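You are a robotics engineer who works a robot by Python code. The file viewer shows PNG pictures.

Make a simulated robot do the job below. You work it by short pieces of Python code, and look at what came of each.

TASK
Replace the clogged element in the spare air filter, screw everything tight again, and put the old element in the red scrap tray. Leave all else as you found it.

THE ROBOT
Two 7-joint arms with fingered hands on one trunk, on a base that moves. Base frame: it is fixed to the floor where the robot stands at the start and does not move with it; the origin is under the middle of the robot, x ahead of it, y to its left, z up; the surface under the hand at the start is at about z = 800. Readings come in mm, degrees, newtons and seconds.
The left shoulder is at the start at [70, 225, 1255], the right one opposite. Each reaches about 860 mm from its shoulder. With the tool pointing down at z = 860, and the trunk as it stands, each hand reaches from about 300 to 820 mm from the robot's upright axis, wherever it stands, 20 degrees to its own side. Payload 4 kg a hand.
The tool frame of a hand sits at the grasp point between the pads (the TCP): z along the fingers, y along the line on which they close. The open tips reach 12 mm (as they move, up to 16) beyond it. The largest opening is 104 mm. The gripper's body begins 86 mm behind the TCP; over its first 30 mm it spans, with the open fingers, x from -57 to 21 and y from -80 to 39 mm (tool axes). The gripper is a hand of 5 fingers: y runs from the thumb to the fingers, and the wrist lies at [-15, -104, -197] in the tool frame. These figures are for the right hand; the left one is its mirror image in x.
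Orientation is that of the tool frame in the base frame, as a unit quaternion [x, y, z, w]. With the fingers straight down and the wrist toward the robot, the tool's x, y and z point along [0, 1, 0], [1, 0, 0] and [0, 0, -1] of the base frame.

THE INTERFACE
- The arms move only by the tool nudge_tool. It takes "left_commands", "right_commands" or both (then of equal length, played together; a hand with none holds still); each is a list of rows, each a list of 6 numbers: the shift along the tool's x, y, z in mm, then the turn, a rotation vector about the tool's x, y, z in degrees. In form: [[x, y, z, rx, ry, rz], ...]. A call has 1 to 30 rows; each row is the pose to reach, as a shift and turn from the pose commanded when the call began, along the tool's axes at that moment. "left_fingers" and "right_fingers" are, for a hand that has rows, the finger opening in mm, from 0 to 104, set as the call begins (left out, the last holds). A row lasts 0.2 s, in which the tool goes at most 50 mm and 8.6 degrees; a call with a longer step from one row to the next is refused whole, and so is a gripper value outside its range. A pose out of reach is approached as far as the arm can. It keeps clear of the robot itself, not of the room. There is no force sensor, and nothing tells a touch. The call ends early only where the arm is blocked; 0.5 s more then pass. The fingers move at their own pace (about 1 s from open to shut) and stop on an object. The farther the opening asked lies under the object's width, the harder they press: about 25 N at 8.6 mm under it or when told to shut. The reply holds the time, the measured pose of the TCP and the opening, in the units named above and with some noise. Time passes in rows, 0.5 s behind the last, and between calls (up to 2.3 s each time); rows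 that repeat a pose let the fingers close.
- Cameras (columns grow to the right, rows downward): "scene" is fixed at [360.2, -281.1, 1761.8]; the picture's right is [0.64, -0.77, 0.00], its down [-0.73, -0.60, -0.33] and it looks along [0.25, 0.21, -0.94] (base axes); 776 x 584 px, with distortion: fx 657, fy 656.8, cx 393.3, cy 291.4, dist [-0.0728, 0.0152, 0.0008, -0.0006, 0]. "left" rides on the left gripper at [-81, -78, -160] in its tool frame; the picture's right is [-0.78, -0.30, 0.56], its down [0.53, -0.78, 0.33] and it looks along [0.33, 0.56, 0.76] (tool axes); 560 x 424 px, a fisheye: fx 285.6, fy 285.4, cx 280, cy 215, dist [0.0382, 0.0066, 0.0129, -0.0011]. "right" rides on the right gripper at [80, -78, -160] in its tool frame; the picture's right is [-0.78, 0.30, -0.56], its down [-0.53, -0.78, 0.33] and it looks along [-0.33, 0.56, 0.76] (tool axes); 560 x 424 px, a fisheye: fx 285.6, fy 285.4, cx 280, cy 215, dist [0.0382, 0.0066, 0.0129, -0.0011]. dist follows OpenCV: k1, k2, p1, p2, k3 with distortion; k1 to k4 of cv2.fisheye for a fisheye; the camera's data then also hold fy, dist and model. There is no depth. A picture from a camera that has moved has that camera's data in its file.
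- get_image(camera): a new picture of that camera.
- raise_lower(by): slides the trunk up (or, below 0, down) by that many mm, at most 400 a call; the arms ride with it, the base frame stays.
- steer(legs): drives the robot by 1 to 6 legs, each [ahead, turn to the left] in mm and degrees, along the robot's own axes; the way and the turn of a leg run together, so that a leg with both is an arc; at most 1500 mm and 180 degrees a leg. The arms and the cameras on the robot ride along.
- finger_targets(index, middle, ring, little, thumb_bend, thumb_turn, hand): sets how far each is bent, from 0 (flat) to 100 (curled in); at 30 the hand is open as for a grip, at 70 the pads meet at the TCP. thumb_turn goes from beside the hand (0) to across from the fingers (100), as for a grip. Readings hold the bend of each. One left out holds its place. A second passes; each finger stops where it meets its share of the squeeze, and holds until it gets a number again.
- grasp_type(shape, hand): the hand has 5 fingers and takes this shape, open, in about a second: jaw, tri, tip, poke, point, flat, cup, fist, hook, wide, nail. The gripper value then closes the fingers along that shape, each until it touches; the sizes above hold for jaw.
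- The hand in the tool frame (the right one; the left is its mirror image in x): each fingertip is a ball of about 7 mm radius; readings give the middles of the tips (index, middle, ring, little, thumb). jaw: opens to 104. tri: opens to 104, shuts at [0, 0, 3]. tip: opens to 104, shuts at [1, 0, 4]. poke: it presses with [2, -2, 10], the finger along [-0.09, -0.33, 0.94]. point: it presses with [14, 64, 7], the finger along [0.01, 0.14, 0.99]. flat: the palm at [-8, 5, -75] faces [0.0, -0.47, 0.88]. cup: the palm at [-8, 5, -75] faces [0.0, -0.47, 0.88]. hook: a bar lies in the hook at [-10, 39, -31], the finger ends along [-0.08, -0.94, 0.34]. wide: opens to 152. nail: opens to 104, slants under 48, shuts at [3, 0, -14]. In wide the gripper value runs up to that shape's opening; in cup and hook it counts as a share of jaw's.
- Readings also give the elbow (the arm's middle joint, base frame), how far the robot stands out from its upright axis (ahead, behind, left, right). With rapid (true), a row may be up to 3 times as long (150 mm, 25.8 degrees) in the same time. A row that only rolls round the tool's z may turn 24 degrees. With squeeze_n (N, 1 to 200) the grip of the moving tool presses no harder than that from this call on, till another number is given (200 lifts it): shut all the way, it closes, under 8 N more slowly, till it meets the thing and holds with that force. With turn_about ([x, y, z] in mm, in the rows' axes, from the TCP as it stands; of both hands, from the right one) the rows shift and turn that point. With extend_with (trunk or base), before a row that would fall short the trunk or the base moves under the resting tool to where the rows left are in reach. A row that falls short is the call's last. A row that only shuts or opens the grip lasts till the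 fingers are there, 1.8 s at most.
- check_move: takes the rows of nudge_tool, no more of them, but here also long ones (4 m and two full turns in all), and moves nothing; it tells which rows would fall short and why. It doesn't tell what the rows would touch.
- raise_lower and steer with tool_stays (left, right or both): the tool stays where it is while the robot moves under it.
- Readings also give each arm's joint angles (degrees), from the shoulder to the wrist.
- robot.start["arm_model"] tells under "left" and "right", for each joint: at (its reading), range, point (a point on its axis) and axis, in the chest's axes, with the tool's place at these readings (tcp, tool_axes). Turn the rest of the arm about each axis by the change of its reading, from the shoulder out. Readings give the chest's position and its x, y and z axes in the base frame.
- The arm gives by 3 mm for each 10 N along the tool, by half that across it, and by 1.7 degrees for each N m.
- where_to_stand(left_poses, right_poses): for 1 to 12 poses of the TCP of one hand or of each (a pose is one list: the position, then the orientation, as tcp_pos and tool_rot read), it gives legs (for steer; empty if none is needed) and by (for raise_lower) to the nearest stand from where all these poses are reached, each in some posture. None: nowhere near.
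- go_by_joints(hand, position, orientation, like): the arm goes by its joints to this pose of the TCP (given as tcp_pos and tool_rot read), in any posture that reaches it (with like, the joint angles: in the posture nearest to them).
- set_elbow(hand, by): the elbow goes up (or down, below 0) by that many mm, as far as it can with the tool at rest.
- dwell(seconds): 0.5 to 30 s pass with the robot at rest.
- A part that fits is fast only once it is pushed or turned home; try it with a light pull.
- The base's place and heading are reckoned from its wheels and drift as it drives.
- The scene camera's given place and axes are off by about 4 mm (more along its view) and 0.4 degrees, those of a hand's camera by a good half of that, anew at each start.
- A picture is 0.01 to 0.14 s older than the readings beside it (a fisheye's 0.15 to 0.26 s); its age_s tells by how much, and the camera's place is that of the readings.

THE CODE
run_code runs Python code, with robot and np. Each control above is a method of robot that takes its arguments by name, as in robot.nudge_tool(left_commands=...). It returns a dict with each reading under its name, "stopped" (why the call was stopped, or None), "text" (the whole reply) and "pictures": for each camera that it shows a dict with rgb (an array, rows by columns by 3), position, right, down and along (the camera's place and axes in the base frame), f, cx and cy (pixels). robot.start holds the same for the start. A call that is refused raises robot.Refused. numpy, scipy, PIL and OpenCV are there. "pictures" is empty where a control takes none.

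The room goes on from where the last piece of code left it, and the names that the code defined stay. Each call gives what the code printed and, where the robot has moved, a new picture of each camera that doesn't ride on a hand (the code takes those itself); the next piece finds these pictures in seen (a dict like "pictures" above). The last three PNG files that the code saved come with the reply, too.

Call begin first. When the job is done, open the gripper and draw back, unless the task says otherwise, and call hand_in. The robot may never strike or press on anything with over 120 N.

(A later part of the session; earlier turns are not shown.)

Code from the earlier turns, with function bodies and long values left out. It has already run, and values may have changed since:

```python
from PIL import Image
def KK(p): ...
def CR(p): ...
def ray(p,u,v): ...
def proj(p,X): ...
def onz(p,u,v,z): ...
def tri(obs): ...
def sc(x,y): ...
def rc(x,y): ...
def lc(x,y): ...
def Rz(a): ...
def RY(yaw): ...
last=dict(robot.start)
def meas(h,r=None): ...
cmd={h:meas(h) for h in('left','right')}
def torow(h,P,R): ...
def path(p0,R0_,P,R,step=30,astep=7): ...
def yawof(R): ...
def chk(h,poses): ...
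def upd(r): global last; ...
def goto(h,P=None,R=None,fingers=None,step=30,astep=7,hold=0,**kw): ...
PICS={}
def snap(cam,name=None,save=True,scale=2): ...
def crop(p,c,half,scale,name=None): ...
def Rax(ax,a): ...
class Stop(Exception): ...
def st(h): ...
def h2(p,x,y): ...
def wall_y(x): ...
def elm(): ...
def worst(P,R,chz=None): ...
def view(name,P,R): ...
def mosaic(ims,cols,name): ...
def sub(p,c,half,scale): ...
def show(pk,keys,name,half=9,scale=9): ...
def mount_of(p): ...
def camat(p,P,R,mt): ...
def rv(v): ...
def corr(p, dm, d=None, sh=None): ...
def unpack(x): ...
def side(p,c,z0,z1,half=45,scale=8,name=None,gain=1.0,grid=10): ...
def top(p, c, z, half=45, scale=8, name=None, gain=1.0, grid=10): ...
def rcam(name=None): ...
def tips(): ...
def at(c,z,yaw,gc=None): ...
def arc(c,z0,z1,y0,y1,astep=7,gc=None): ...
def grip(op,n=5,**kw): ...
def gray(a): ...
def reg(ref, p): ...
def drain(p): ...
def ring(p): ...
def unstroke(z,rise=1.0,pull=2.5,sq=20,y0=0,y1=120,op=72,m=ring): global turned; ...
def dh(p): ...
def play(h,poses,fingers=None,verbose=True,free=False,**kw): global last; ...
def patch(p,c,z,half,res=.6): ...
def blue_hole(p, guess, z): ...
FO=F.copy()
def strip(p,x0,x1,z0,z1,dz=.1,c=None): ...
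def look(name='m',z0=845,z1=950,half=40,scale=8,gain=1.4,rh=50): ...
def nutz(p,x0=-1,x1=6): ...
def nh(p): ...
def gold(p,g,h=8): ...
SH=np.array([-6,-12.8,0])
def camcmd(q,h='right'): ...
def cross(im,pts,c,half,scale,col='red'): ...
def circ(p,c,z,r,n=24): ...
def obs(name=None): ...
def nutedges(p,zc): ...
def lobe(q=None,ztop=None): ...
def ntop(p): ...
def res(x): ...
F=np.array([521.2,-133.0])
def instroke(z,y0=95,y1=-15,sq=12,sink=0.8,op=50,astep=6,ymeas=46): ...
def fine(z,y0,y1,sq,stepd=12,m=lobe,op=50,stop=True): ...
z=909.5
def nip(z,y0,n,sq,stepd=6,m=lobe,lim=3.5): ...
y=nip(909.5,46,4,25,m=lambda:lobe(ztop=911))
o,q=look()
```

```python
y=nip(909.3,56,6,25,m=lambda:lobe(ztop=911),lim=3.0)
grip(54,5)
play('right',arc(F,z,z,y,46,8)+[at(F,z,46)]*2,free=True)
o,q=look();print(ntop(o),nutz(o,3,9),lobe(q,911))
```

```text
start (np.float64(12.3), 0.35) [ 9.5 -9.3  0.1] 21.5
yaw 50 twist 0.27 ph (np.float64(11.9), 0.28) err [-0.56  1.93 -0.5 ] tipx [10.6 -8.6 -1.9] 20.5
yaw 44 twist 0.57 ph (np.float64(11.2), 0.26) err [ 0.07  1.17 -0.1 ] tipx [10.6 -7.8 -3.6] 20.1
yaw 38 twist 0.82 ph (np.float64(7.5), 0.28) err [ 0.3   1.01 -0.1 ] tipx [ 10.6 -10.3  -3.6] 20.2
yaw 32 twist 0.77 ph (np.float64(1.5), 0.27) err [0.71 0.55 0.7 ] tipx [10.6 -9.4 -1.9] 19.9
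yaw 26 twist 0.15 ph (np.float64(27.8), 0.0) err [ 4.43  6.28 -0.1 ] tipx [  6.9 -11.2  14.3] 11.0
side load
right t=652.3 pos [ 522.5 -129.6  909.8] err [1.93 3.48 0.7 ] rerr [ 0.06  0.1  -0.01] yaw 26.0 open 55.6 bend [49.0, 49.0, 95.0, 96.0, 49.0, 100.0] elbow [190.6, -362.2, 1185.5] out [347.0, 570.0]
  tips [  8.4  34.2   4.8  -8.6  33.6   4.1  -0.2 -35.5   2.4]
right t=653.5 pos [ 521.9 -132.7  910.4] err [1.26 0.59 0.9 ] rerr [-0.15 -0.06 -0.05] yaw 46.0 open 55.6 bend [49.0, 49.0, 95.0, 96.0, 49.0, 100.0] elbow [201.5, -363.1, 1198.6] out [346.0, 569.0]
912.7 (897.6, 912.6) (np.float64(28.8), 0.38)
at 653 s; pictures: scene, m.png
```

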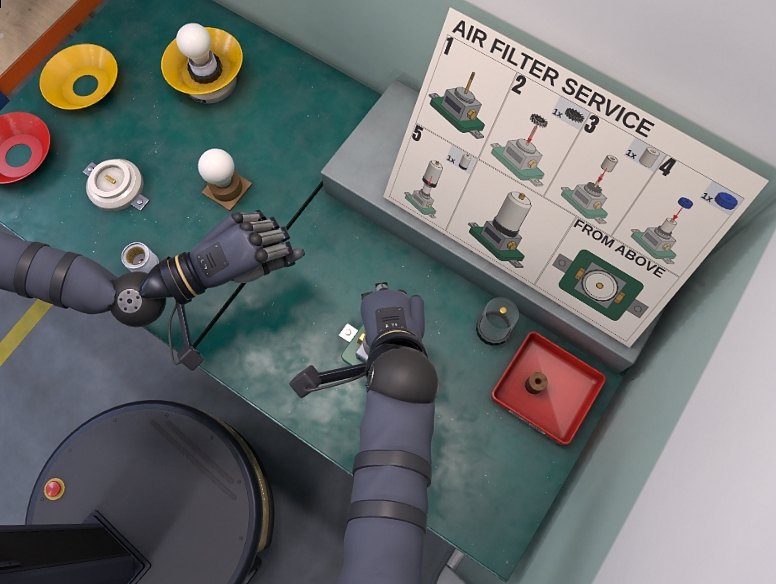

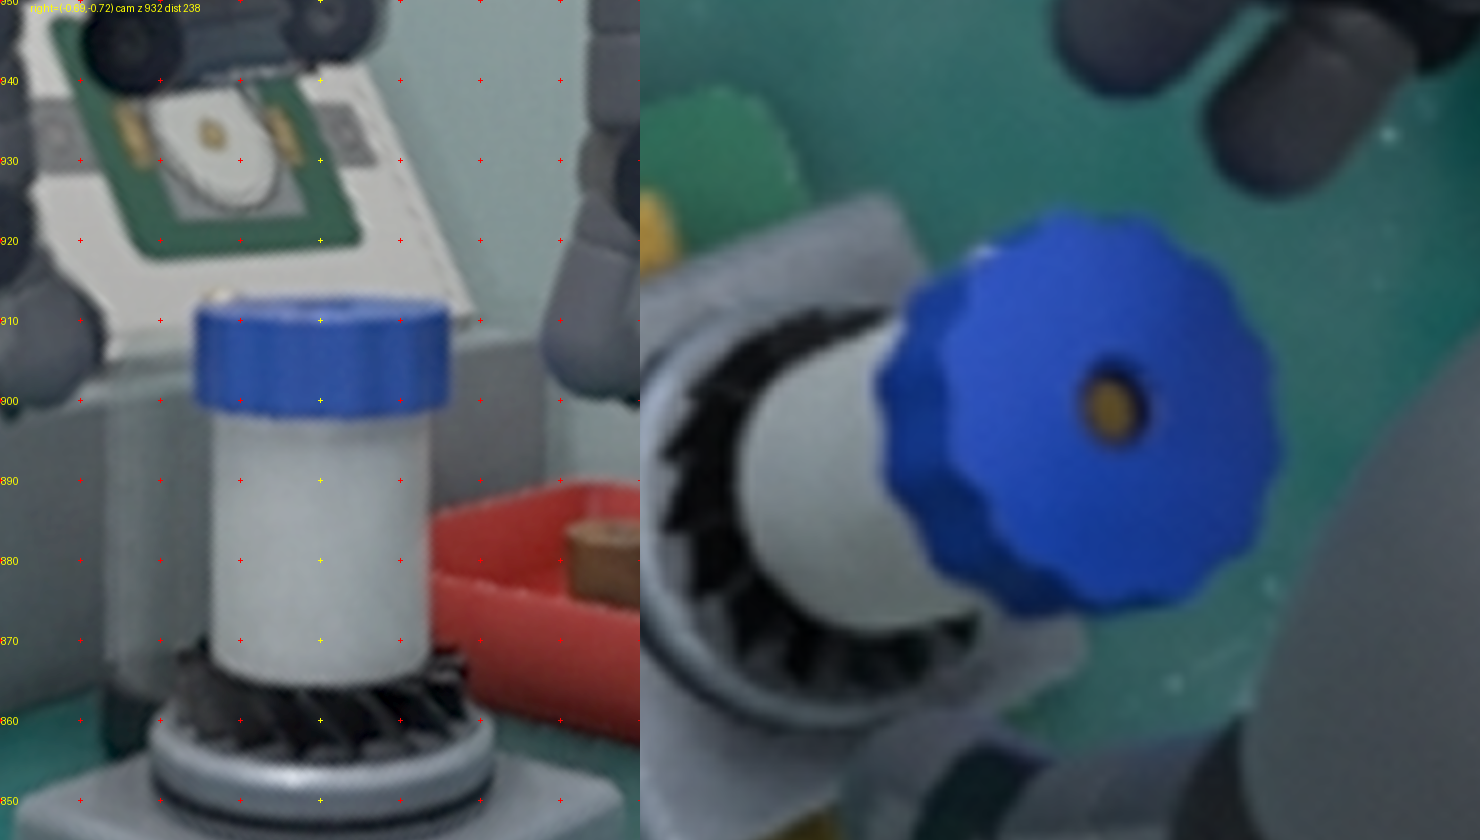

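```python
goto('right',*at(F,965,46),step=10,fingers=68,free=True)
r=upd(robot.set_elbow(hand='right',by=-100));print(r['stopped'],r['right_elbow'])
s=snap('scene');uv=gold(s,(503,310));PB=(onz(s,*uv,896)+SH)[:2];print(PB)
goto('right',*at(F,965,-10),free=True)
print([worst(*at(PB,z,-45)) for z in(965,871)])
goto('right',*at(PB,955,-45),step=20,hold=2,free=True)
q=rcam('bw1');qq=camcmd(q);uv=gold(q,proj(qq,[*PB,895])[0],9);print(uv,onz(qq,*uv,895))
im=Image.fromarray(q['rgb']).resize((1120,848),Image.LANCZOS);im.save('r.png')
mosaic([top(qq,PB,897,60,6),top(qq,PB,866,60,6)],2,'m')
```

```text
right t=655.1 pos [ 521.7 -129.8  964.3] err [ 1.06  3.49 -0.7 ] rerr [-0.15 -0.06 -0.16] yaw 45.8 open 66.6 bend [44.0, 44.0, 95.0, 96.0, 45.0, 99.0] elbow [198.2, -374.4, 1218.8] out [346.0, 580.0]
None [173.0, -325.6, 1125.2]
[ 661.36 -235.62]
right t=658.6 pos [ 521.4 -130.2  965.7] err [0.76 2.5  0.7 ] rerr [ 0.24 -0.1   0.02] yaw -10.0 open 66.7 bend [44.0, 44.0, 95.0, 96.0, 45.0, 99.0] elbow [162.8, -280.2, 1067.7] out [347.0, 488.0]
[(176, 548), (208, 583)]
right t=661.0 pos [ 662.  -232.3  955.2] err [0.93 2.75 0.2 ] rerr [ 0.04 -0.11  0.18] yaw -44.8 open 66.7 bend [44.0, 44.0, 95.0, 96.0, 45.0, 99.0] elbow [273.0, -210.3, 1102.2] out [346.0, 427.0]
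[242.46 276.92] [ 660.97 -241.84  895.  ]
at 661 s; pictures: scene, r.png, m.png
```

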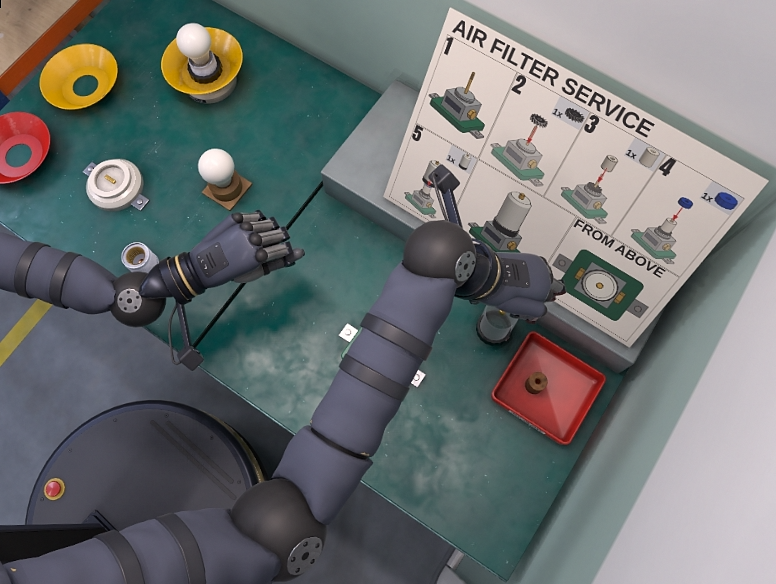

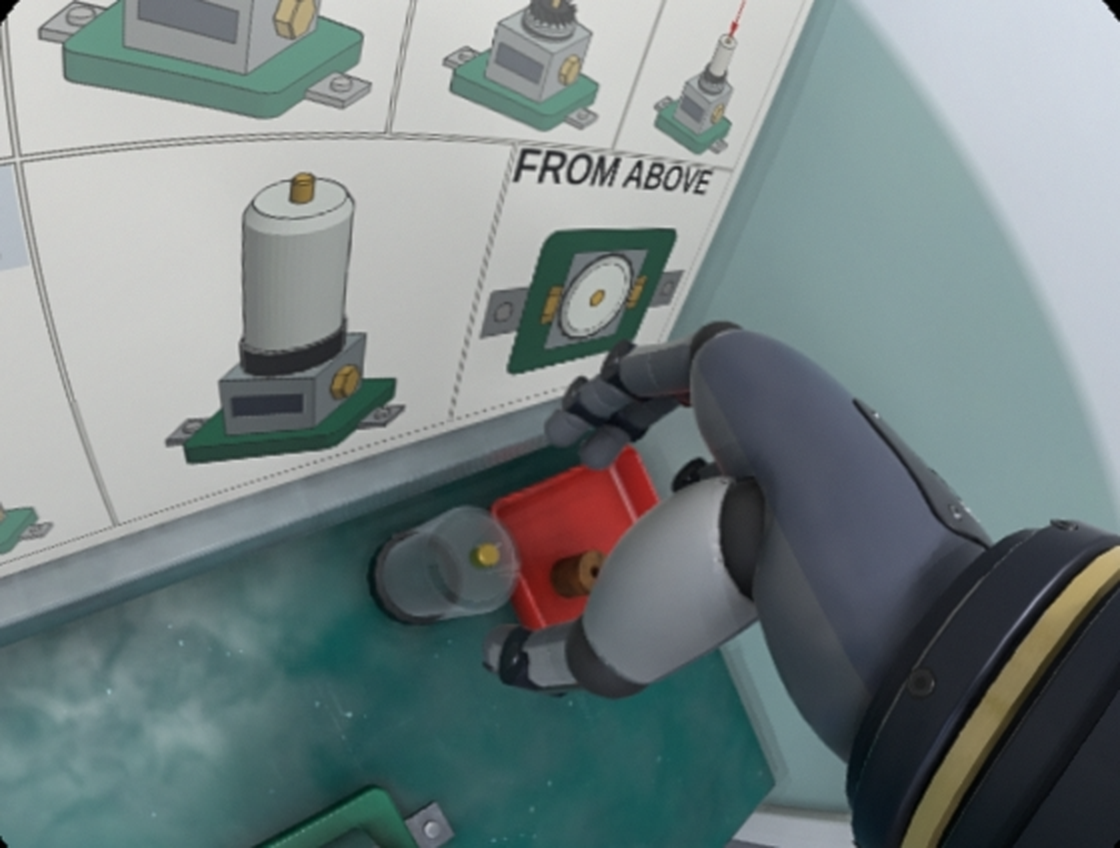

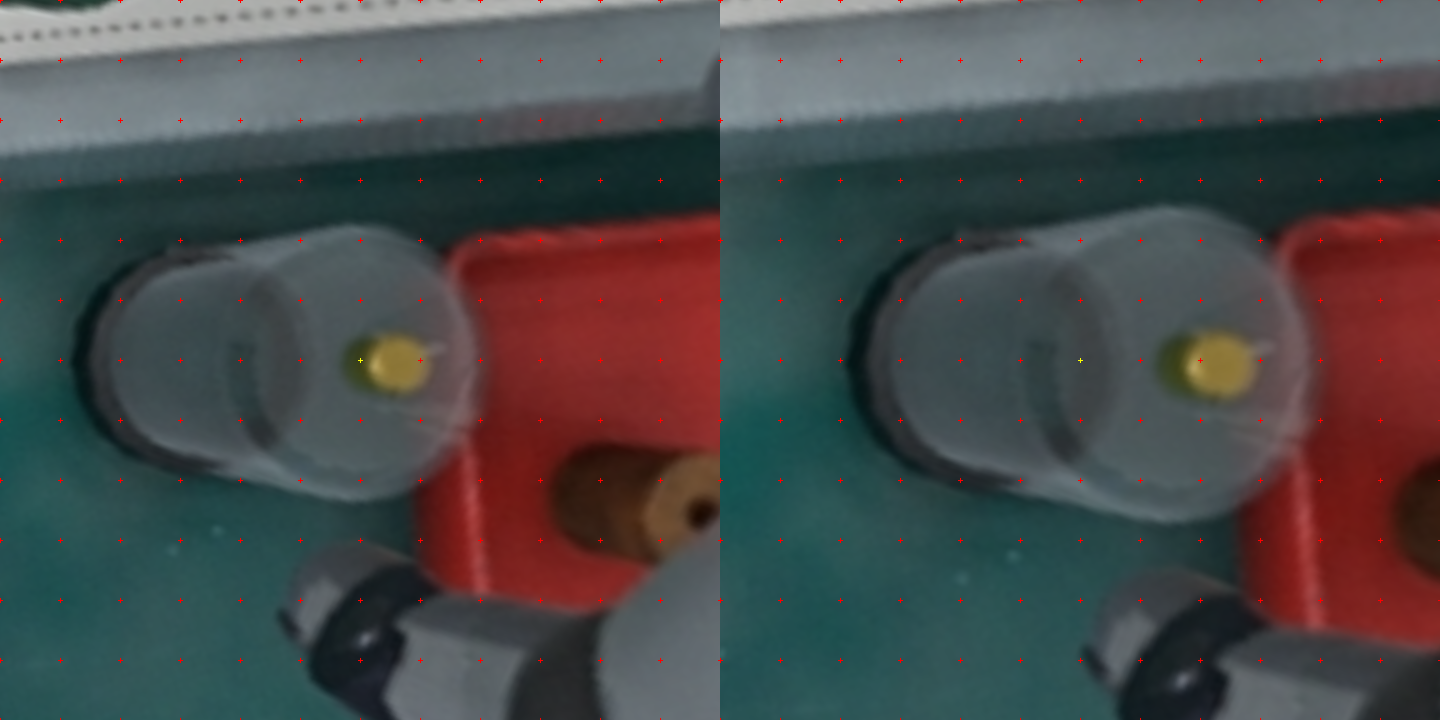

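```python
GC=np.array([-0.2,0.4,0])
PB=np.array([660.7,-241.0])
goto('right',*at(PB,915,-58),step=12,hold=2,free=True)
q=rcam('bw2');qq=camcmd(q);uv=gold(q,proj(qq,[*PB,895])[0],10);print(uv,onz(qq,*uv,896))
mosaic([top(qq,PB,897,60,6),top(qq,PB,887,60,6),top(qq,PB,816,60,6)],3,'m')
```

```text
right t=662.3 pos [ 661.7 -238.2  915.9] err [1.04 2.35 0.9 ] rerr [0.22 0.06 0.05] yaw -58.0 open 66.7 bend [44.0, 44.0, 95.0, 96.0, 45.0, 99.0] elbow [285.2, -187.9, 1101.1] out [346.0, 440.0]
[259.73 272.62] [ 659.81 -239.44  896.  ]
at 662 s; pictures: scene
```

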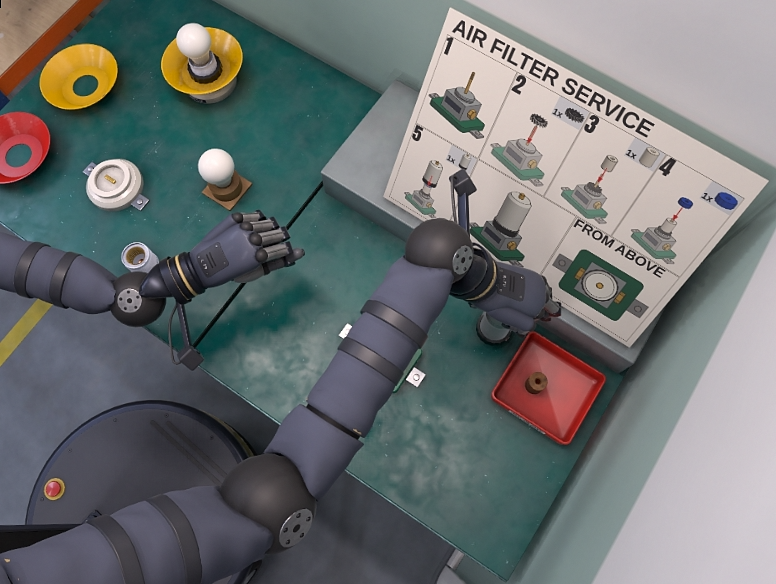

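```python
PB=np.array([660.0,-240.2])
goto('right',*at(PB,871,-58),step=6,hold=2,free=True)
q=rcam('bw3');qq=camcmd(q);uv=gold(q,proj(qq,[*PB,895])[0],10);print(uv,onz(qq,*uv,895),gold(PICS['bpark'],uv,10))
cc=(262,265)
mosaic([cross(sub(qq,cc,70,5),np.r_[circ(qq,PB,897,5,10),circ(qq,PB,816,27),circ(qq,PB,884,24)],cc,70,5),sub(PICS['bpark'],cc,70,5)],2,'m2')
```

```text
right t=664.5 pos [ 661.1 -238.2  871.7] err [1.14 1.55 0.7 ] rerr [0.22 0.06 0.16] yaw -57.8 open 66.7 bend [44.0, 44.0, 95.0, 96.0, 45.0, 99.0] elbow [283.2, -179.1, 1098.6] out [346.0, 440.0]
[295.2  257.79] [ 660.55 -239.33  895.  ] [298.13 260.58]
at 665 s; pictures: scene, m2.png
```

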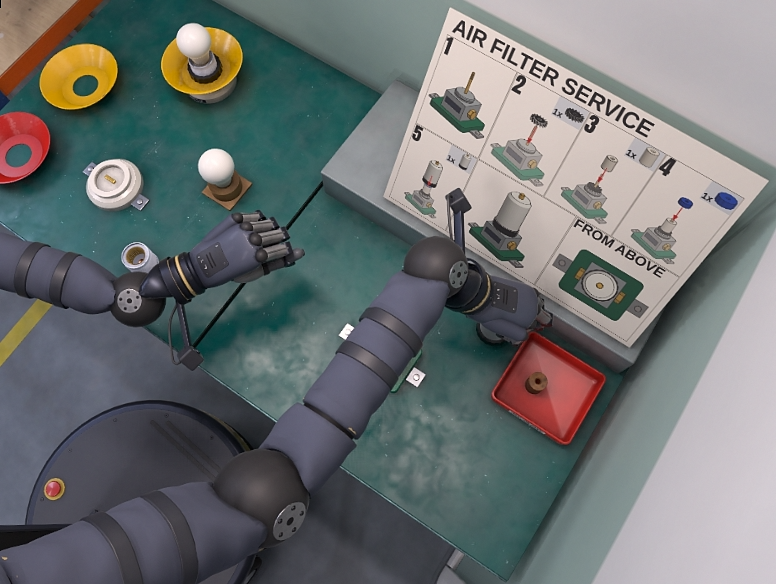

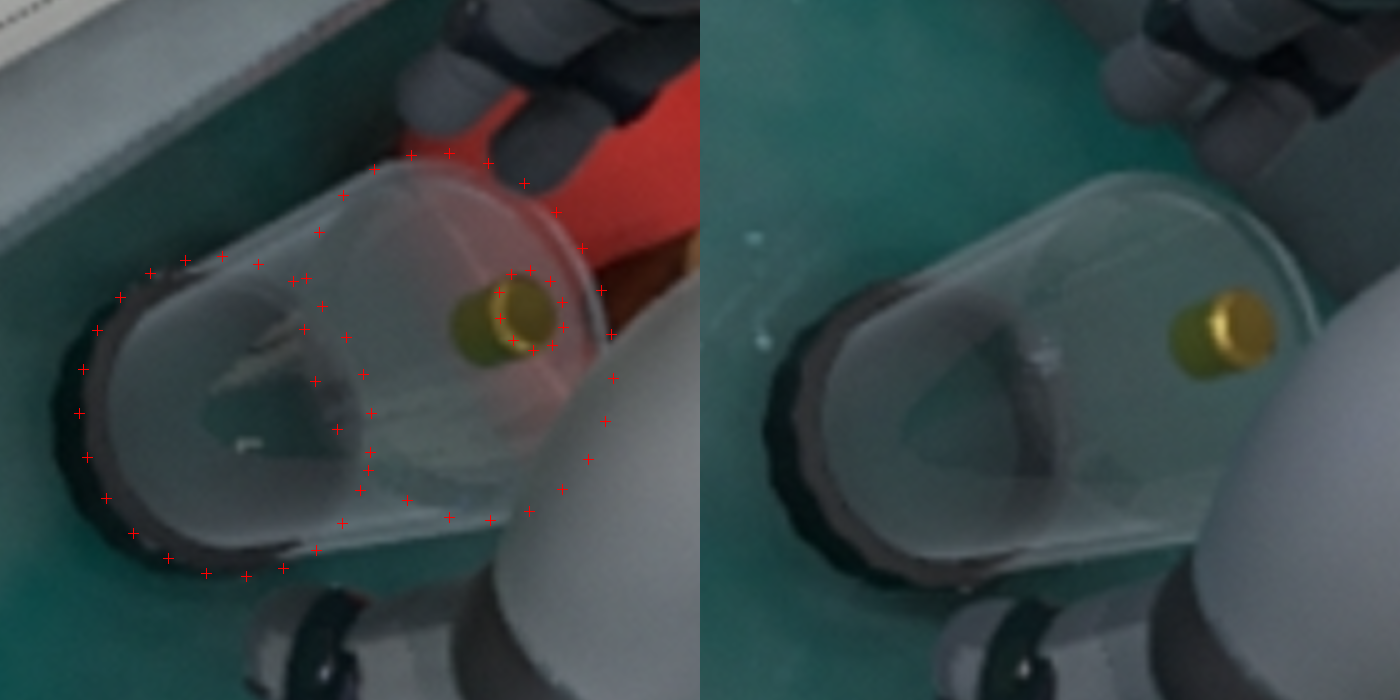

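```python
grip(0,8,squeeze_n=12)
goto('right',*at(PB,890,-58),step=4,hold=1)
qa=rcam();print(gold(qa,uv,10))
goto('right',*at(PB+[-25,10],950,-50),step=15)
goto('right',*at((600,-190),1003,-20),step=15)
goto('right',*at(F,1003,46),step=15,astep=6,hold=2,free=True)
def lookb(name='m',z0=840,z1=990):
    o=obs();q=rcam()
    a=side(o,FO,z0,z1,45,6,gain=1.5)
    b=sub(q,(255,268),75,6).resize((a.size[1],)*2)
    M=Image.new('RGB',(a.size[0]+b.size[0],a.size[1]));M.paste(a,(0,0));M.paste(b,(a.size[0],0));M.save(name+'.png')
    return o,q
o,q=lookb();print(gold(q,uv,10))
```

```text
right t=667.1 pos [ 661.2 -238.2  871.9] err [1.24 1.55 0.9 ] rerr [0.22 0.06 0.16] yaw -57.8 open 40.2 bend [54.0, 55.0, 100.0, 100.0, 55.0, 100.0] elbow [283.2, -179.1, 1098.6] out [346.0, 433.0]
  tips [  9.5  27.1   3.7  -8.5  25.9   4.6   0.1 -29.8   3.2]
right t=668.5 pos [ 661.9 -237.   889.5] err [ 1.94  2.75 -0.5 ] rerr [0.22 0.06 0.16] yaw -57.8 open 40.3 bend [54.0, 55.0, 100.0, 100.0, 55.0, 100.0] elbow [285.1, -182.8, 1100.3] out [346.0, 432.0]
[294.14 258.65]
right t=669.9 pos [ 634.5 -227.2  950.1] err [-0.4   2.57  0.1 ] rerr [-0.07 -0.15 -0.12] yaw -50.1 open 40.3 bend [54.0, 55.0, 100.0, 100.0, 55.0, 100.0] elbow [255.5, -211.8, 1089.2] out [346.0, 419.0]
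right t=671.6 pos [ 598.9 -187.5 1003. ] err [-0.79  2.18  0.  ] rerr [ 0.    0.   -0.11] yaw -20.1 open 40.3 bend [54.0, 56.0, 100.0, 100.0, 55.0, 100.0] elbow [223.4, -263.2, 1090.1] out [346.0, 471.0]
right t=674.5 pos [ 520.8 -130.2 1002.8] err [ 0.02  2.95 -0.2 ] rerr [0.  0.  0.1] yaw 46.1 open 40.0 bend [55.0, 56.0, 100.0, 100.0, 55.0, 100.0] elbow [179.2, -322.6, 1119.8] out [346.0, 535.0]
[293.09 258.03]
at 675 s; pictures: scene, m.png
```

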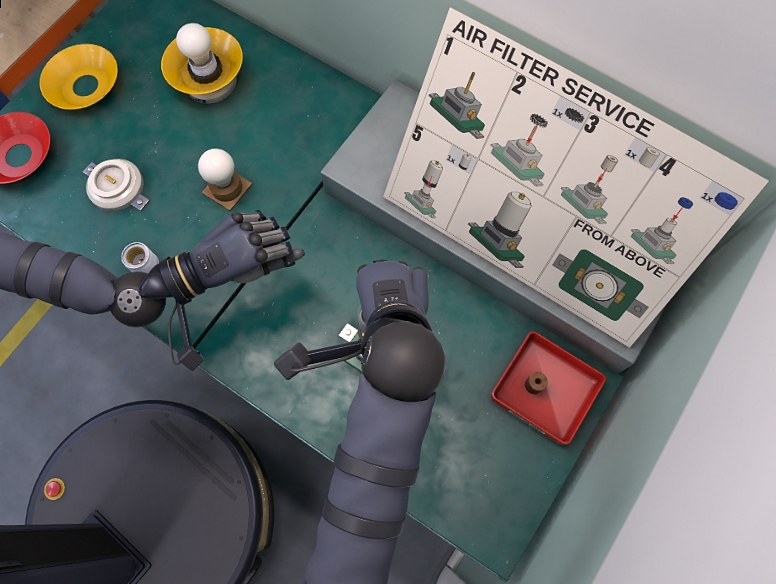

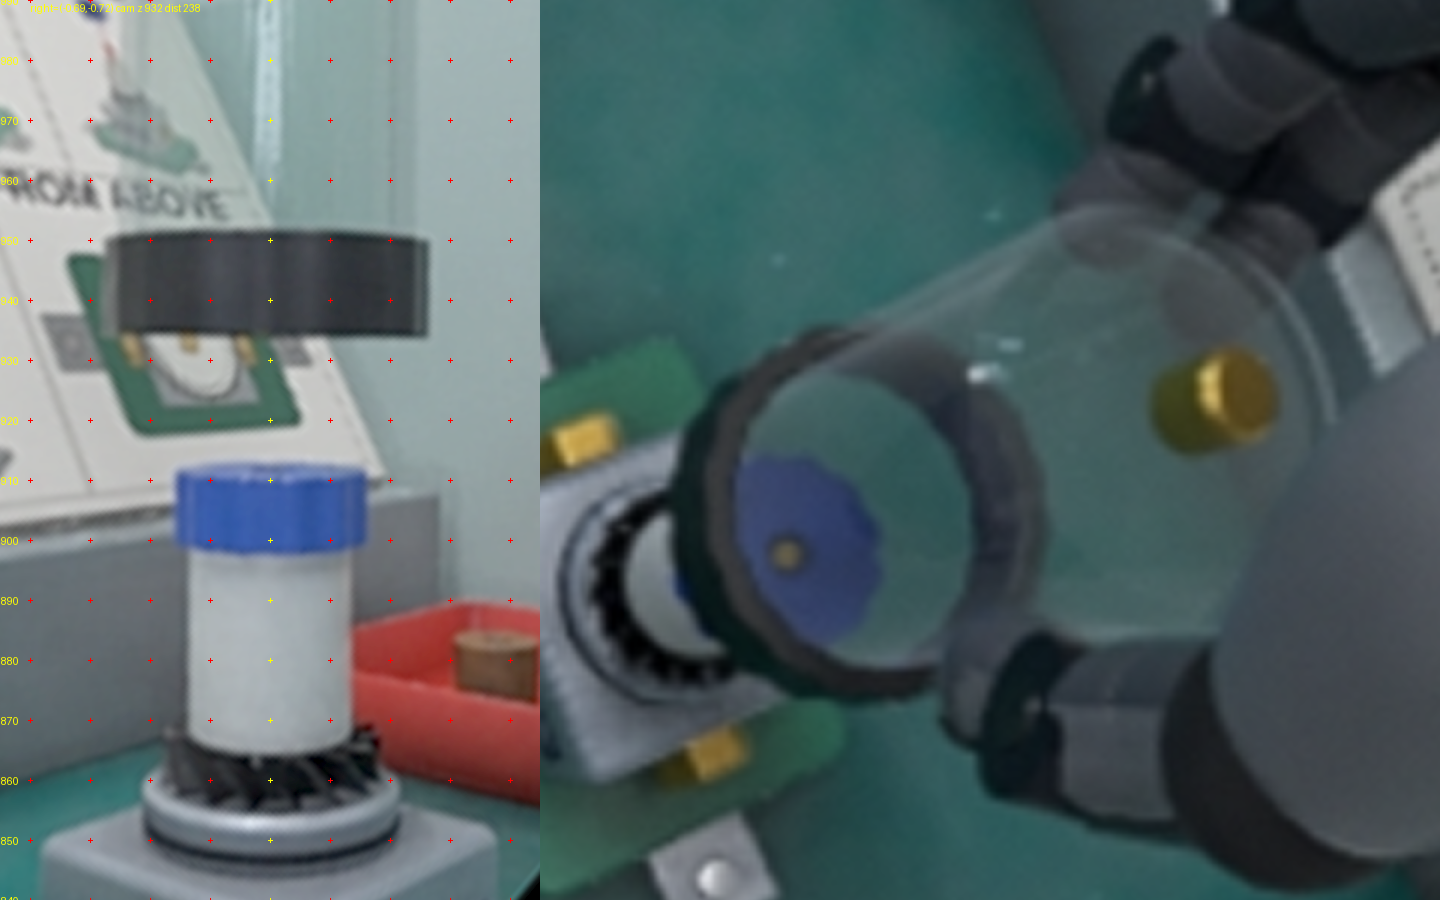

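```python
ims=[]
def ringview(zc):
    o=obs();return side(o,FO,zc-22,zc+26,36,10,gain=1.5,grid=5)
ims.append(ringview(934))
play('right',arc(F,1003,1003,46,-30,7)+[at(F,1003,-30)]*2);ims.append(ringview(934))
play('right',arc(F,1003,1003,-30,120,7)+[at(F,1003,120)]*2);ims.append(ringview(934))
ims.append(ringview(862))
mosaic(ims,2,'m')
```

```text
right t=677.2 pos [ 522.2 -131.3 1001.2] err [ 1.25  1.33 -1.8 ] rerr [ 0.27 -0.24  0.26] yaw -29.7 open 40.0 bend [55.0, 56.0, 100.0, 100.0, 55.0, 100.0] elbow [192.2, -245.9, 1058.6] out [346.0, 451.0]
right t=682.2 pos [ 522.3 -131.2 1004.6] err [1.07 2.25 1.6 ] rerr [-0.03  0.11 -0.09] yaw 119.9 open 39.6 bend [54.0, 55.0, 100.0, 100.0, 55.0, 100.0] elbow [283.5, -278.3, 1168.0] out [346.0, 490.0]
at 682 s; pictures: scene, m.png
```

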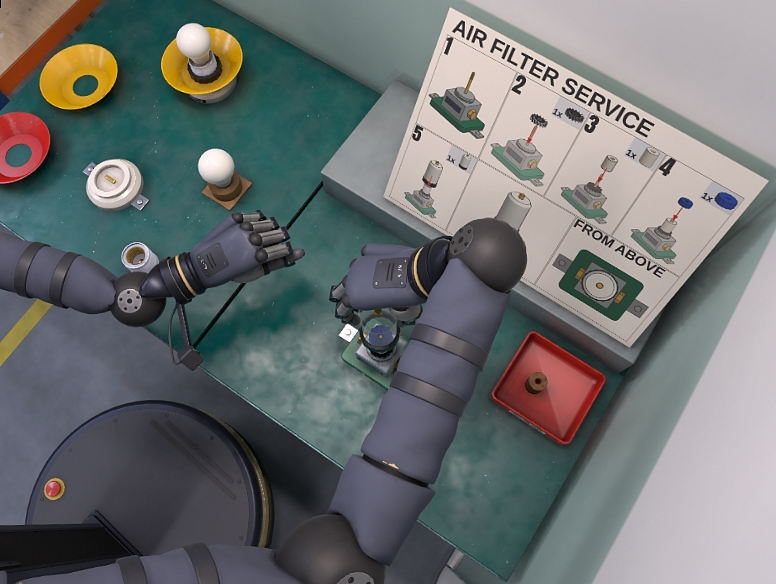

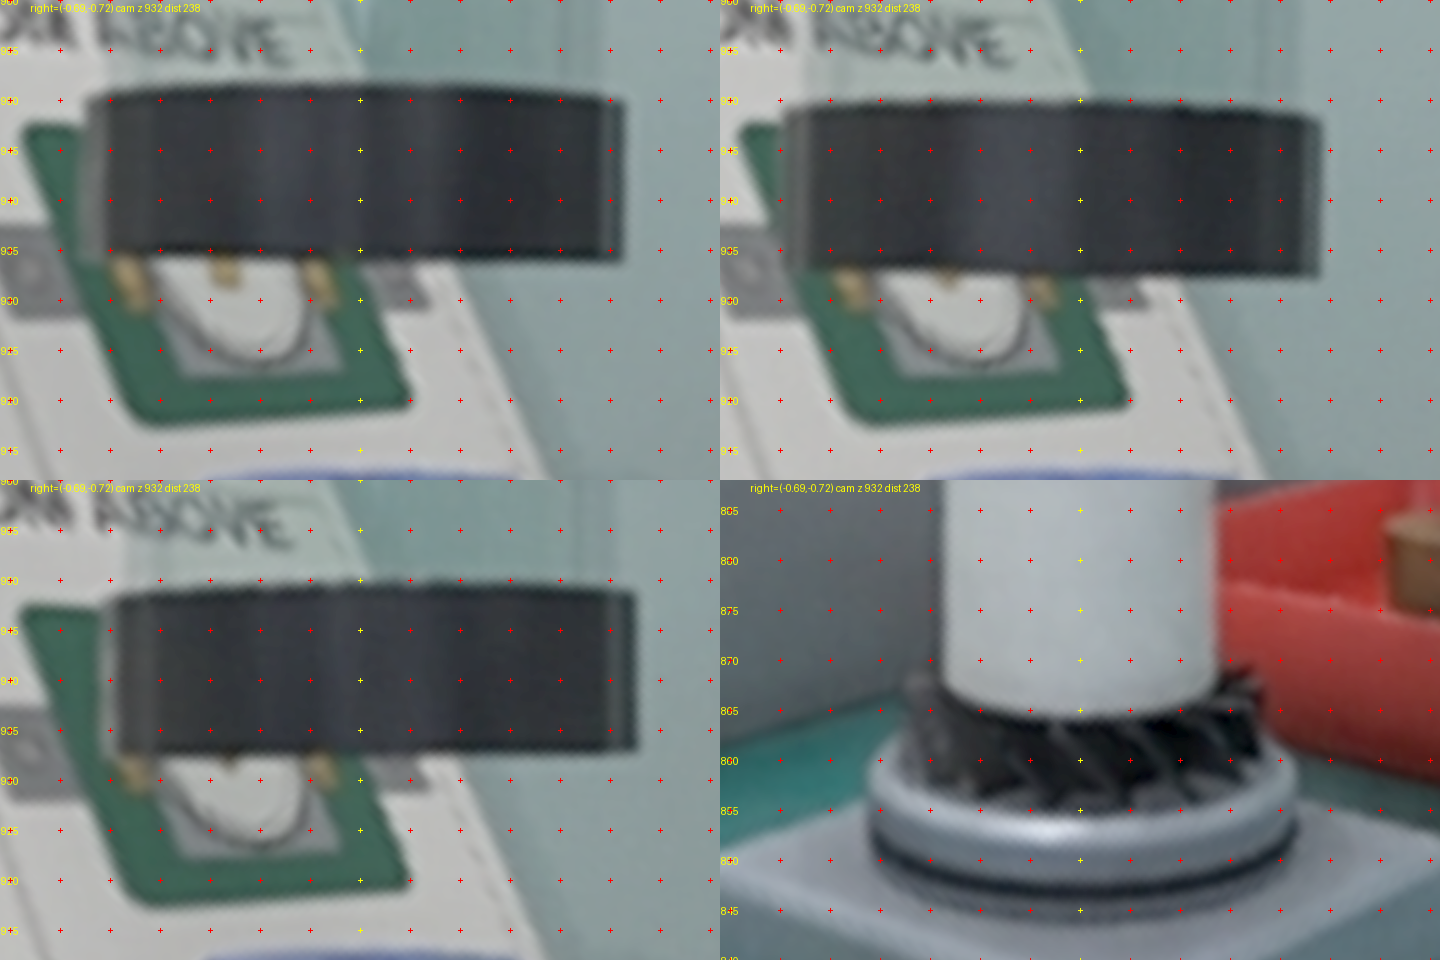

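```python
F=np.array([520.7,-134.0]);GB=np.array([1.7,0.2,0])
play('right',arc(F,1003,1003,120,46,7,GB))
goto('right',*at(F,945,46,GB),step=6,hold=2)
ims=[ringview(866)];qa=rcam()
play('right',arc(F,945,945,46,115,7,GB)+[at(F,945,115,GB)]*2)
ims.append(ringview(866));qb=rcam()
ims+=[sub(x,(245,275),60,6).crop((0,120,720,600)) for x in(qa,qb)]
mosaic(ims,2,'m')
```

```text
right t=684.9 pos [ 522.  -134.  1004.1] err [0.22 1.32 1.1 ] rerr [ 0.11 -0.04 -0.16] yaw 45.8 open 39.6 bend [54.0, 55.0, 100.0, 100.0, 55.0, 100.0] elbow [177.4, -340.9, 1145.8] out [346.0, 553.0]
right t=687.4 pos [ 522.  -134.4  943.9] err [ 0.22  0.92 -1.1 ] rerr [0.26 0.02 0.1 ] yaw 46.1 open 39.6 bend [54.0, 55.0, 100.0, 100.0, 55.0, 100.0] elbow [171.4, -332.0, 1123.7] out [346.0, 543.0]
right t=689.9 pos [ 524.9 -130.3  946.5] err [2.57 3.16 1.5 ] rerr [0.09 0.14 0.29] yaw 115.3 open 39.6 bend [54.0, 55.0, 100.0, 100.0, 55.0, 100.0] elbow [276.2, -270.6, 1152.9] out [346.0, 482.0]
at 690 s; pictures: scene, m.png
```

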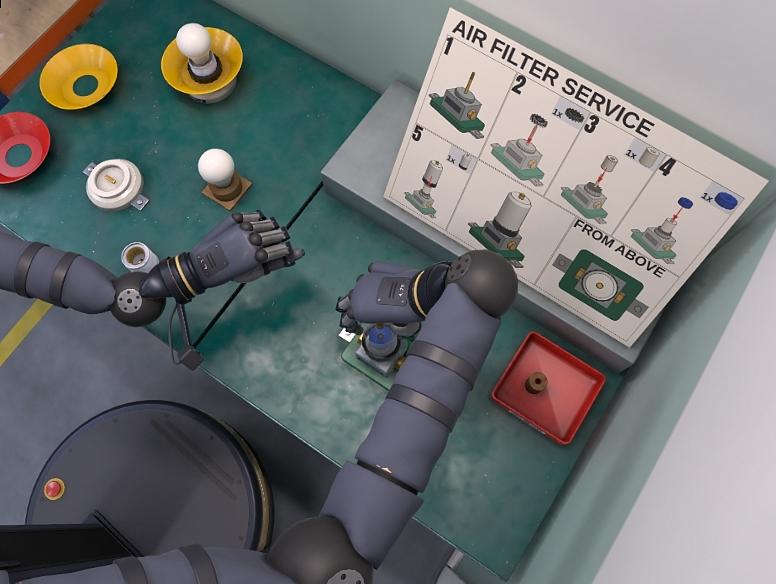

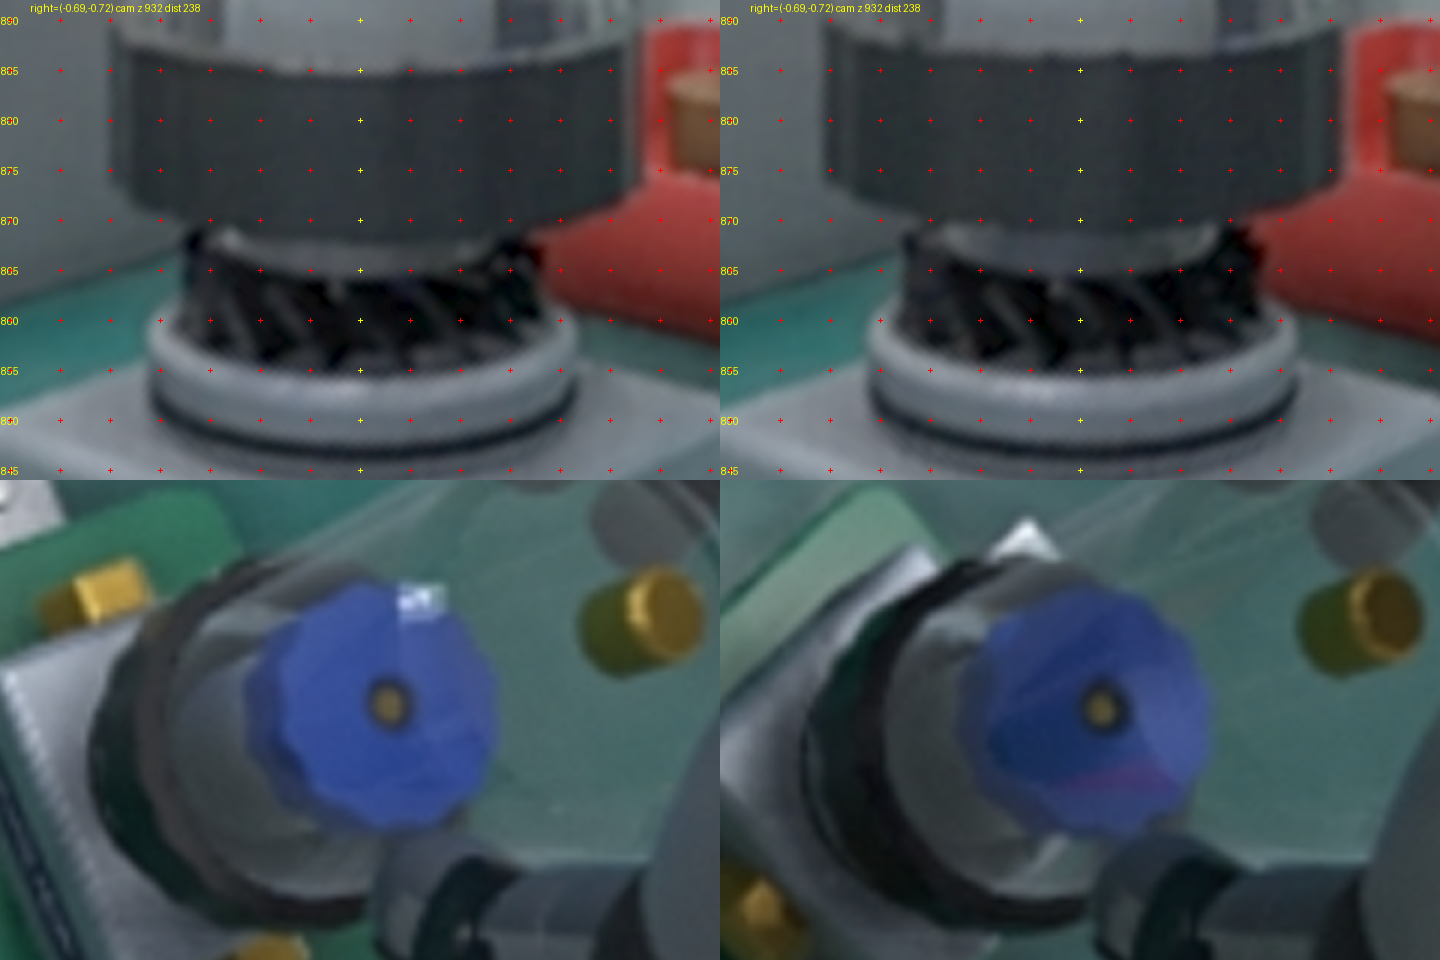

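```python
F=np.array([521.2,-133.5])
def ringtop(p):
    # right and left silhouette heights are noisy; use the front face's lower and upper edge by correlation with a reference
    xs,zs,a=strip(p,-8,8,840,895);return zs,a.mean(1)
def dtop(p):
    xs,zs,a=strip(p,0,3,930,975);g=(a[...,0]-a[...,2]).mean(1)
    if g.max()<20: return None
    i=np.where(g>0.5*g.max())[0];return round(float(zs[i[0]]),2),round(float(zs[i[-1]]),2)
play('right',arc(F,945,940,115,95,7,GB)+[at(F,940,95,GB)]*2);print(dtop(obs()))
for zz in(934,931,929,927.5,926):
    goto('right',*at(F,zz,95,GB),step=1,hold=2);o=obs();print(zz,dtop(o),gold(rcam(),(293,258),10))
o,q=lookb(z0=835,z1=965)
```

```text
right t=691.0 pos [ 523.4 -131.7  939.2] err [ 0.49  1.85 -0.8 ] rerr [0.34 0.01 0.04] yaw 95.0 open 39.4 bend [54.0, 55.0, 100.0, 100.0, 55.0, 100.0] elbow [242.2, -296.1, 1139.0] out [346.0, 507.0]
(959.4, 967.1)
right t=692.7 pos [ 523.4 -131.6  933.7] err [ 0.49  1.95 -0.3 ] rerr [0.34 0.01 0.04] yaw 95.0 open 39.4 bend [54.0, 55.0, 100.0, 100.0, 55.0, 100.0] elbow [243.8, -296.9, 1138.1] out [346.0, 505.0]
934 (952.5, 960.6) [293.42 257.52]
right t=693.8 pos [ 522.7 -131.4  930.8] err [-0.21  2.15 -0.2 ] rerr [0.34 0.01 0.04] yaw 95.0 open 39.4 bend [54.0, 55.0, 100.0, 100.0, 55.0, 100.0] elbow [241.0, -295.1, 1136.7] out [346.0, 504.0]
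931 (948.6, 957.0) [293.27 257.49]
right t=694.7 pos [ 523.1 -131.4  929.9] err [0.19 2.15 0.9 ] rerr [0.34 0.01 0.04] yaw 95.0 open 39.4 bend [54.0, 55.0, 100.0, 100.0, 55.0, 100.0] elbow [244.0, -294.9, 1138.5] out [346.0, 504.0]
929 (947.0, 955.3) [293.51 257.96]
right t=695.8 pos [ 522.8 -131.4  927.8] err [-0.11  2.15  0.3 ] rerr [0.23 0.01 0.04] yaw 95.0 open 39.4 bend [54.0, 55.0, 100.0, 100.0, 55.0, 100.0] elbow [241.6, -291.0, 1132.0] out [346.0, 503.0]
927.5 (945.1, 953.8) [293.5  257.11]
right t=696.6 pos [ 522.7 -131.4  927.7] err [-0.21  2.15  1.7 ] rerr [0.23 0.01 0.04] yaw 95.0 open 39.4 bend [54.0, 55.0, 100.0, 100.0, 55.0, 100.0] elbow [241.8, -293.9, 1132.9] out [346.0, 503.0]
926 (945.0, 953.8) [294.   257.53]
at 697 s; pictures: scene, m.png
```

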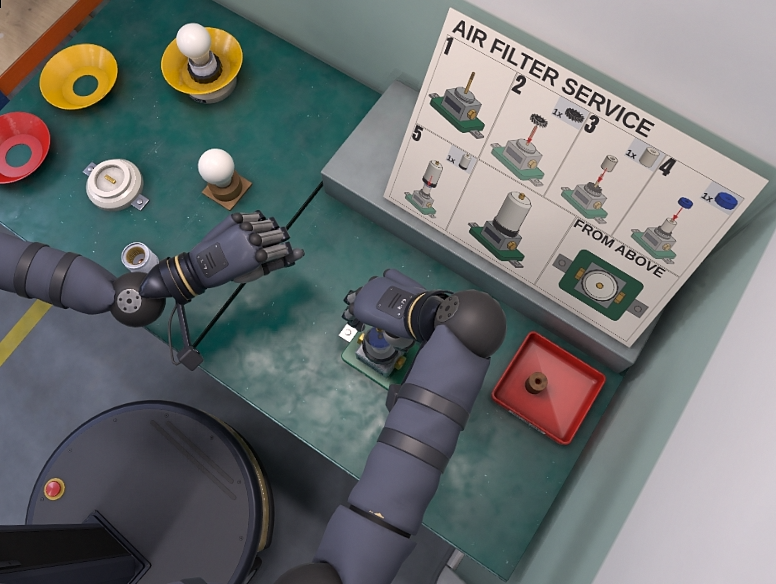

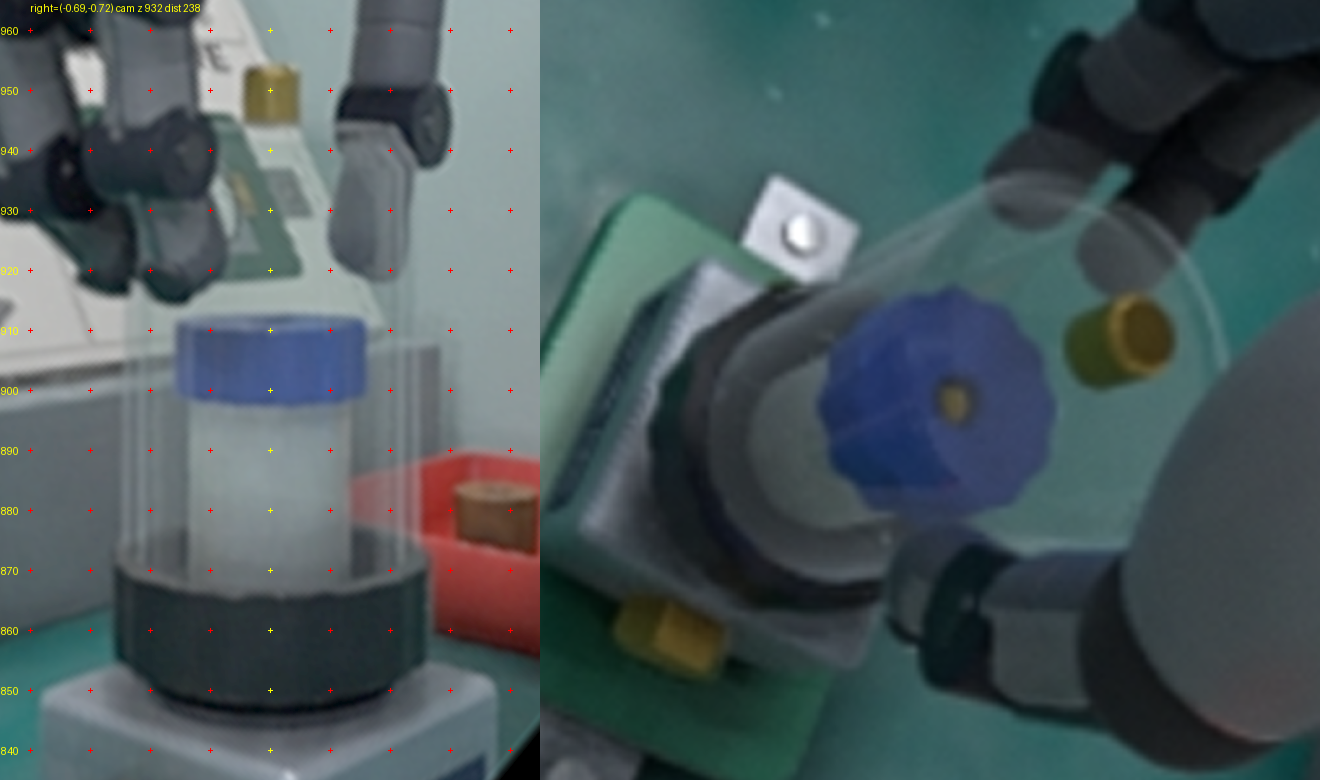

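```python
play('right',arc(F,926,925.6,95,35,5,GB)+[at(F,925.6,35,GB)]*2);print(dtop(obs()))
play('right',arc(F,925.6,925.3,35,-25,5,GB)+[at(F,925.3,-25,GB)]*2);print(dtop(obs()))
grip(70,5)
z=927
play('right',arc(F,925.3,z,-25,46,8)+[at(F,z,46)]*2,free=True)
o,q=lookb(z0=835,z1=965);print(dtop(o),gold(q,(295,258),10))
```

```text
right t=699.5 pos [ 524.  -131.3  927.2] err [1.99 3.71 1.6 ] rerr [ 0.36 -0.06  0.08] yaw 35.1 open 40.4 bend [54.0, 56.0, 100.0, 100.0, 55.0, 100.0] elbow [161.4, -326.7, 1117.5] out [346.0, 541.0]
(944.6, 953.5)
right t=702.5 pos [ 521.7 -133.5  926.8] err [1.4  1.46 1.5 ] rerr [ 0.06 -0.1  -0.07] yaw -25.1 open 39.8 bend [54.0, 56.0, 100.0, 100.0, 55.0, 100.0] elbow [157.2, -248.6, 1051.5] out [346.0, 458.0]
(944.7, 953.4)
right t=704.5 pos [ 521.5 -132.5  925.6] err [1.2  2.46 0.3 ] rerr [0.   0.   0.09] yaw -24.9 open 71.6 bend [43.0, 43.0, 95.0, 96.0, 43.0, 99.0] elbow [157.2, -248.6, 1051.5] out [346.0, 458.0]
  tips [  9.7  41.6   4.9  -9.4  42.5   3.2   0.7 -43.7   3.5]
right t=706.8 pos [ 521.8 -131.3  927.3] err [1.02 2.35 0.3 ] rerr [0.   0.   0.06] yaw 46.1 open 71.6 bend [43.0, 43.0, 95.0, 96.0, 43.0, 99.0] elbow [168.6, -333.6, 1124.6] out [346.0, 544.0]
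(944.5, 953.4) [294.83 258.57]
at 707 s; pictures: scene, m.png
```

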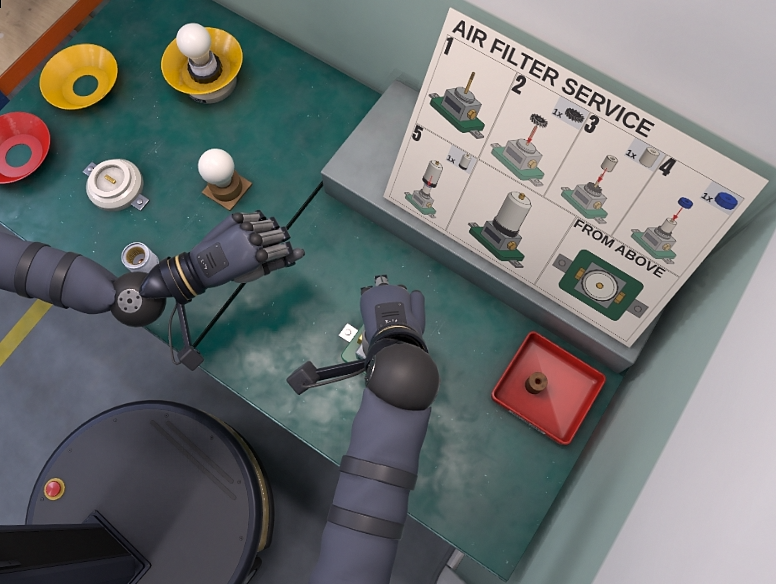

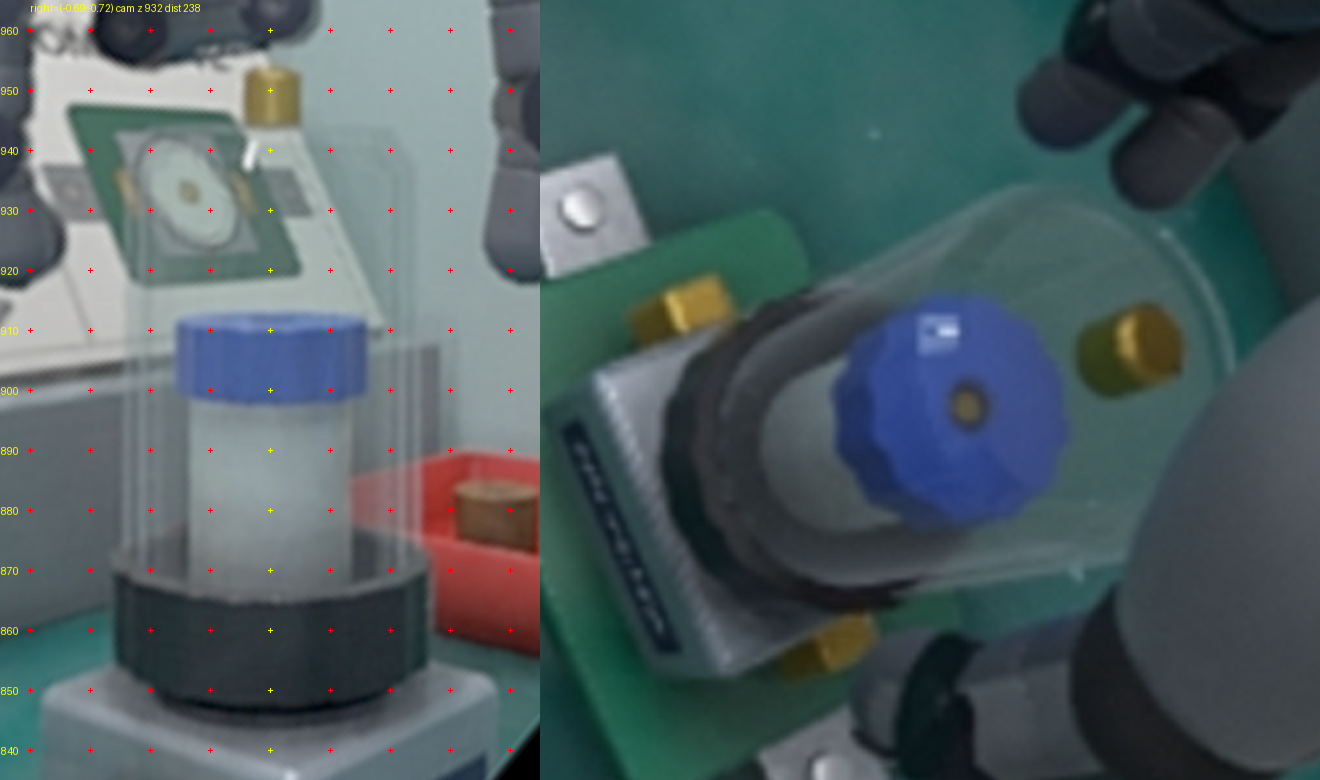

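```python
tin=120;z=926.5;hp=944.5
for i in range(5):
    instroke(z,y0=95,y1=-25,sq=15,sink=1.3,op=70);tin+=120
    h=dtop(obs());print('in',tin,h)
    z-=hp-h[0]
    if hp-h[0]<0.2: print('no progress');hp=h[0];break
    hp=h[0]
o,q=lookb(z0=835,z1=965)
```

```text
right t=716.1 pos [ 521.1 -133.9  925.3] err [ 0.18 -0.75  0.1 ] rerr [-0.2  -0.54 -0.  ] yaw -25.0 open 39.2 bend [55.0, 55.0, 100.0, 100.0, 55.0, 100.0] elbow [158.3, -258.8, 1056.1] out [346.0, 466.0]
in 240 (943.9, 952.7)
right t=729.5 pos [ 522.6 -133.3  925.3] err [ 1.68 -0.15  0.7 ] rerr [ 0.28 -0.23 -0.32] yaw -25.3 open 38.3 bend [54.0, 55.0, 100.0, 100.0, 55.0, 100.0] elbow [159.7, -261.8, 1061.5] out [345.0, 473.0]
in 360 (942.9, 951.9)
right t=743.7 pos [ 522.  -132.5  924.3] err [1.08 0.65 0.7 ] rerr [-0.19 -0.12 -0.07] yaw -25.1 open 39.0 bend [55.0, 55.0, 100.0, 100.0, 55.0, 100.0] elbow [167.1, -270.6, 1066.7] out [346.0, 482.0]
in 480 (942.1, 951.4)
right t=757.2 pos [ 523.  -132.6  924.3] err [2.08 0.55 1.5 ] rerr [ 0.09 -0.35 -0.07] yaw -25.1 open 40.4 bend [55.0, 56.0, 100.0, 100.0, 55.0, 100.0] elbow [168.1, -277.1, 1073.6] out [345.0, 489.0]
in 600 (941.7, 950.5)
right t=771.0 pos [ 522.2 -132.6  922.8] err [1.28 0.55 0.4 ] rerr [ 0.09 -0.35 -0.  ] yaw -25.0 open 39.7 bend [55.0, 55.0, 100.0, 100.0, 55.0, 100.0] elbow [173.0, -283.4, 1078.0] out [346.0, 495.0]
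in 720 (941.1, 950.2)
at 775 s; pictures: scene, m.png
```

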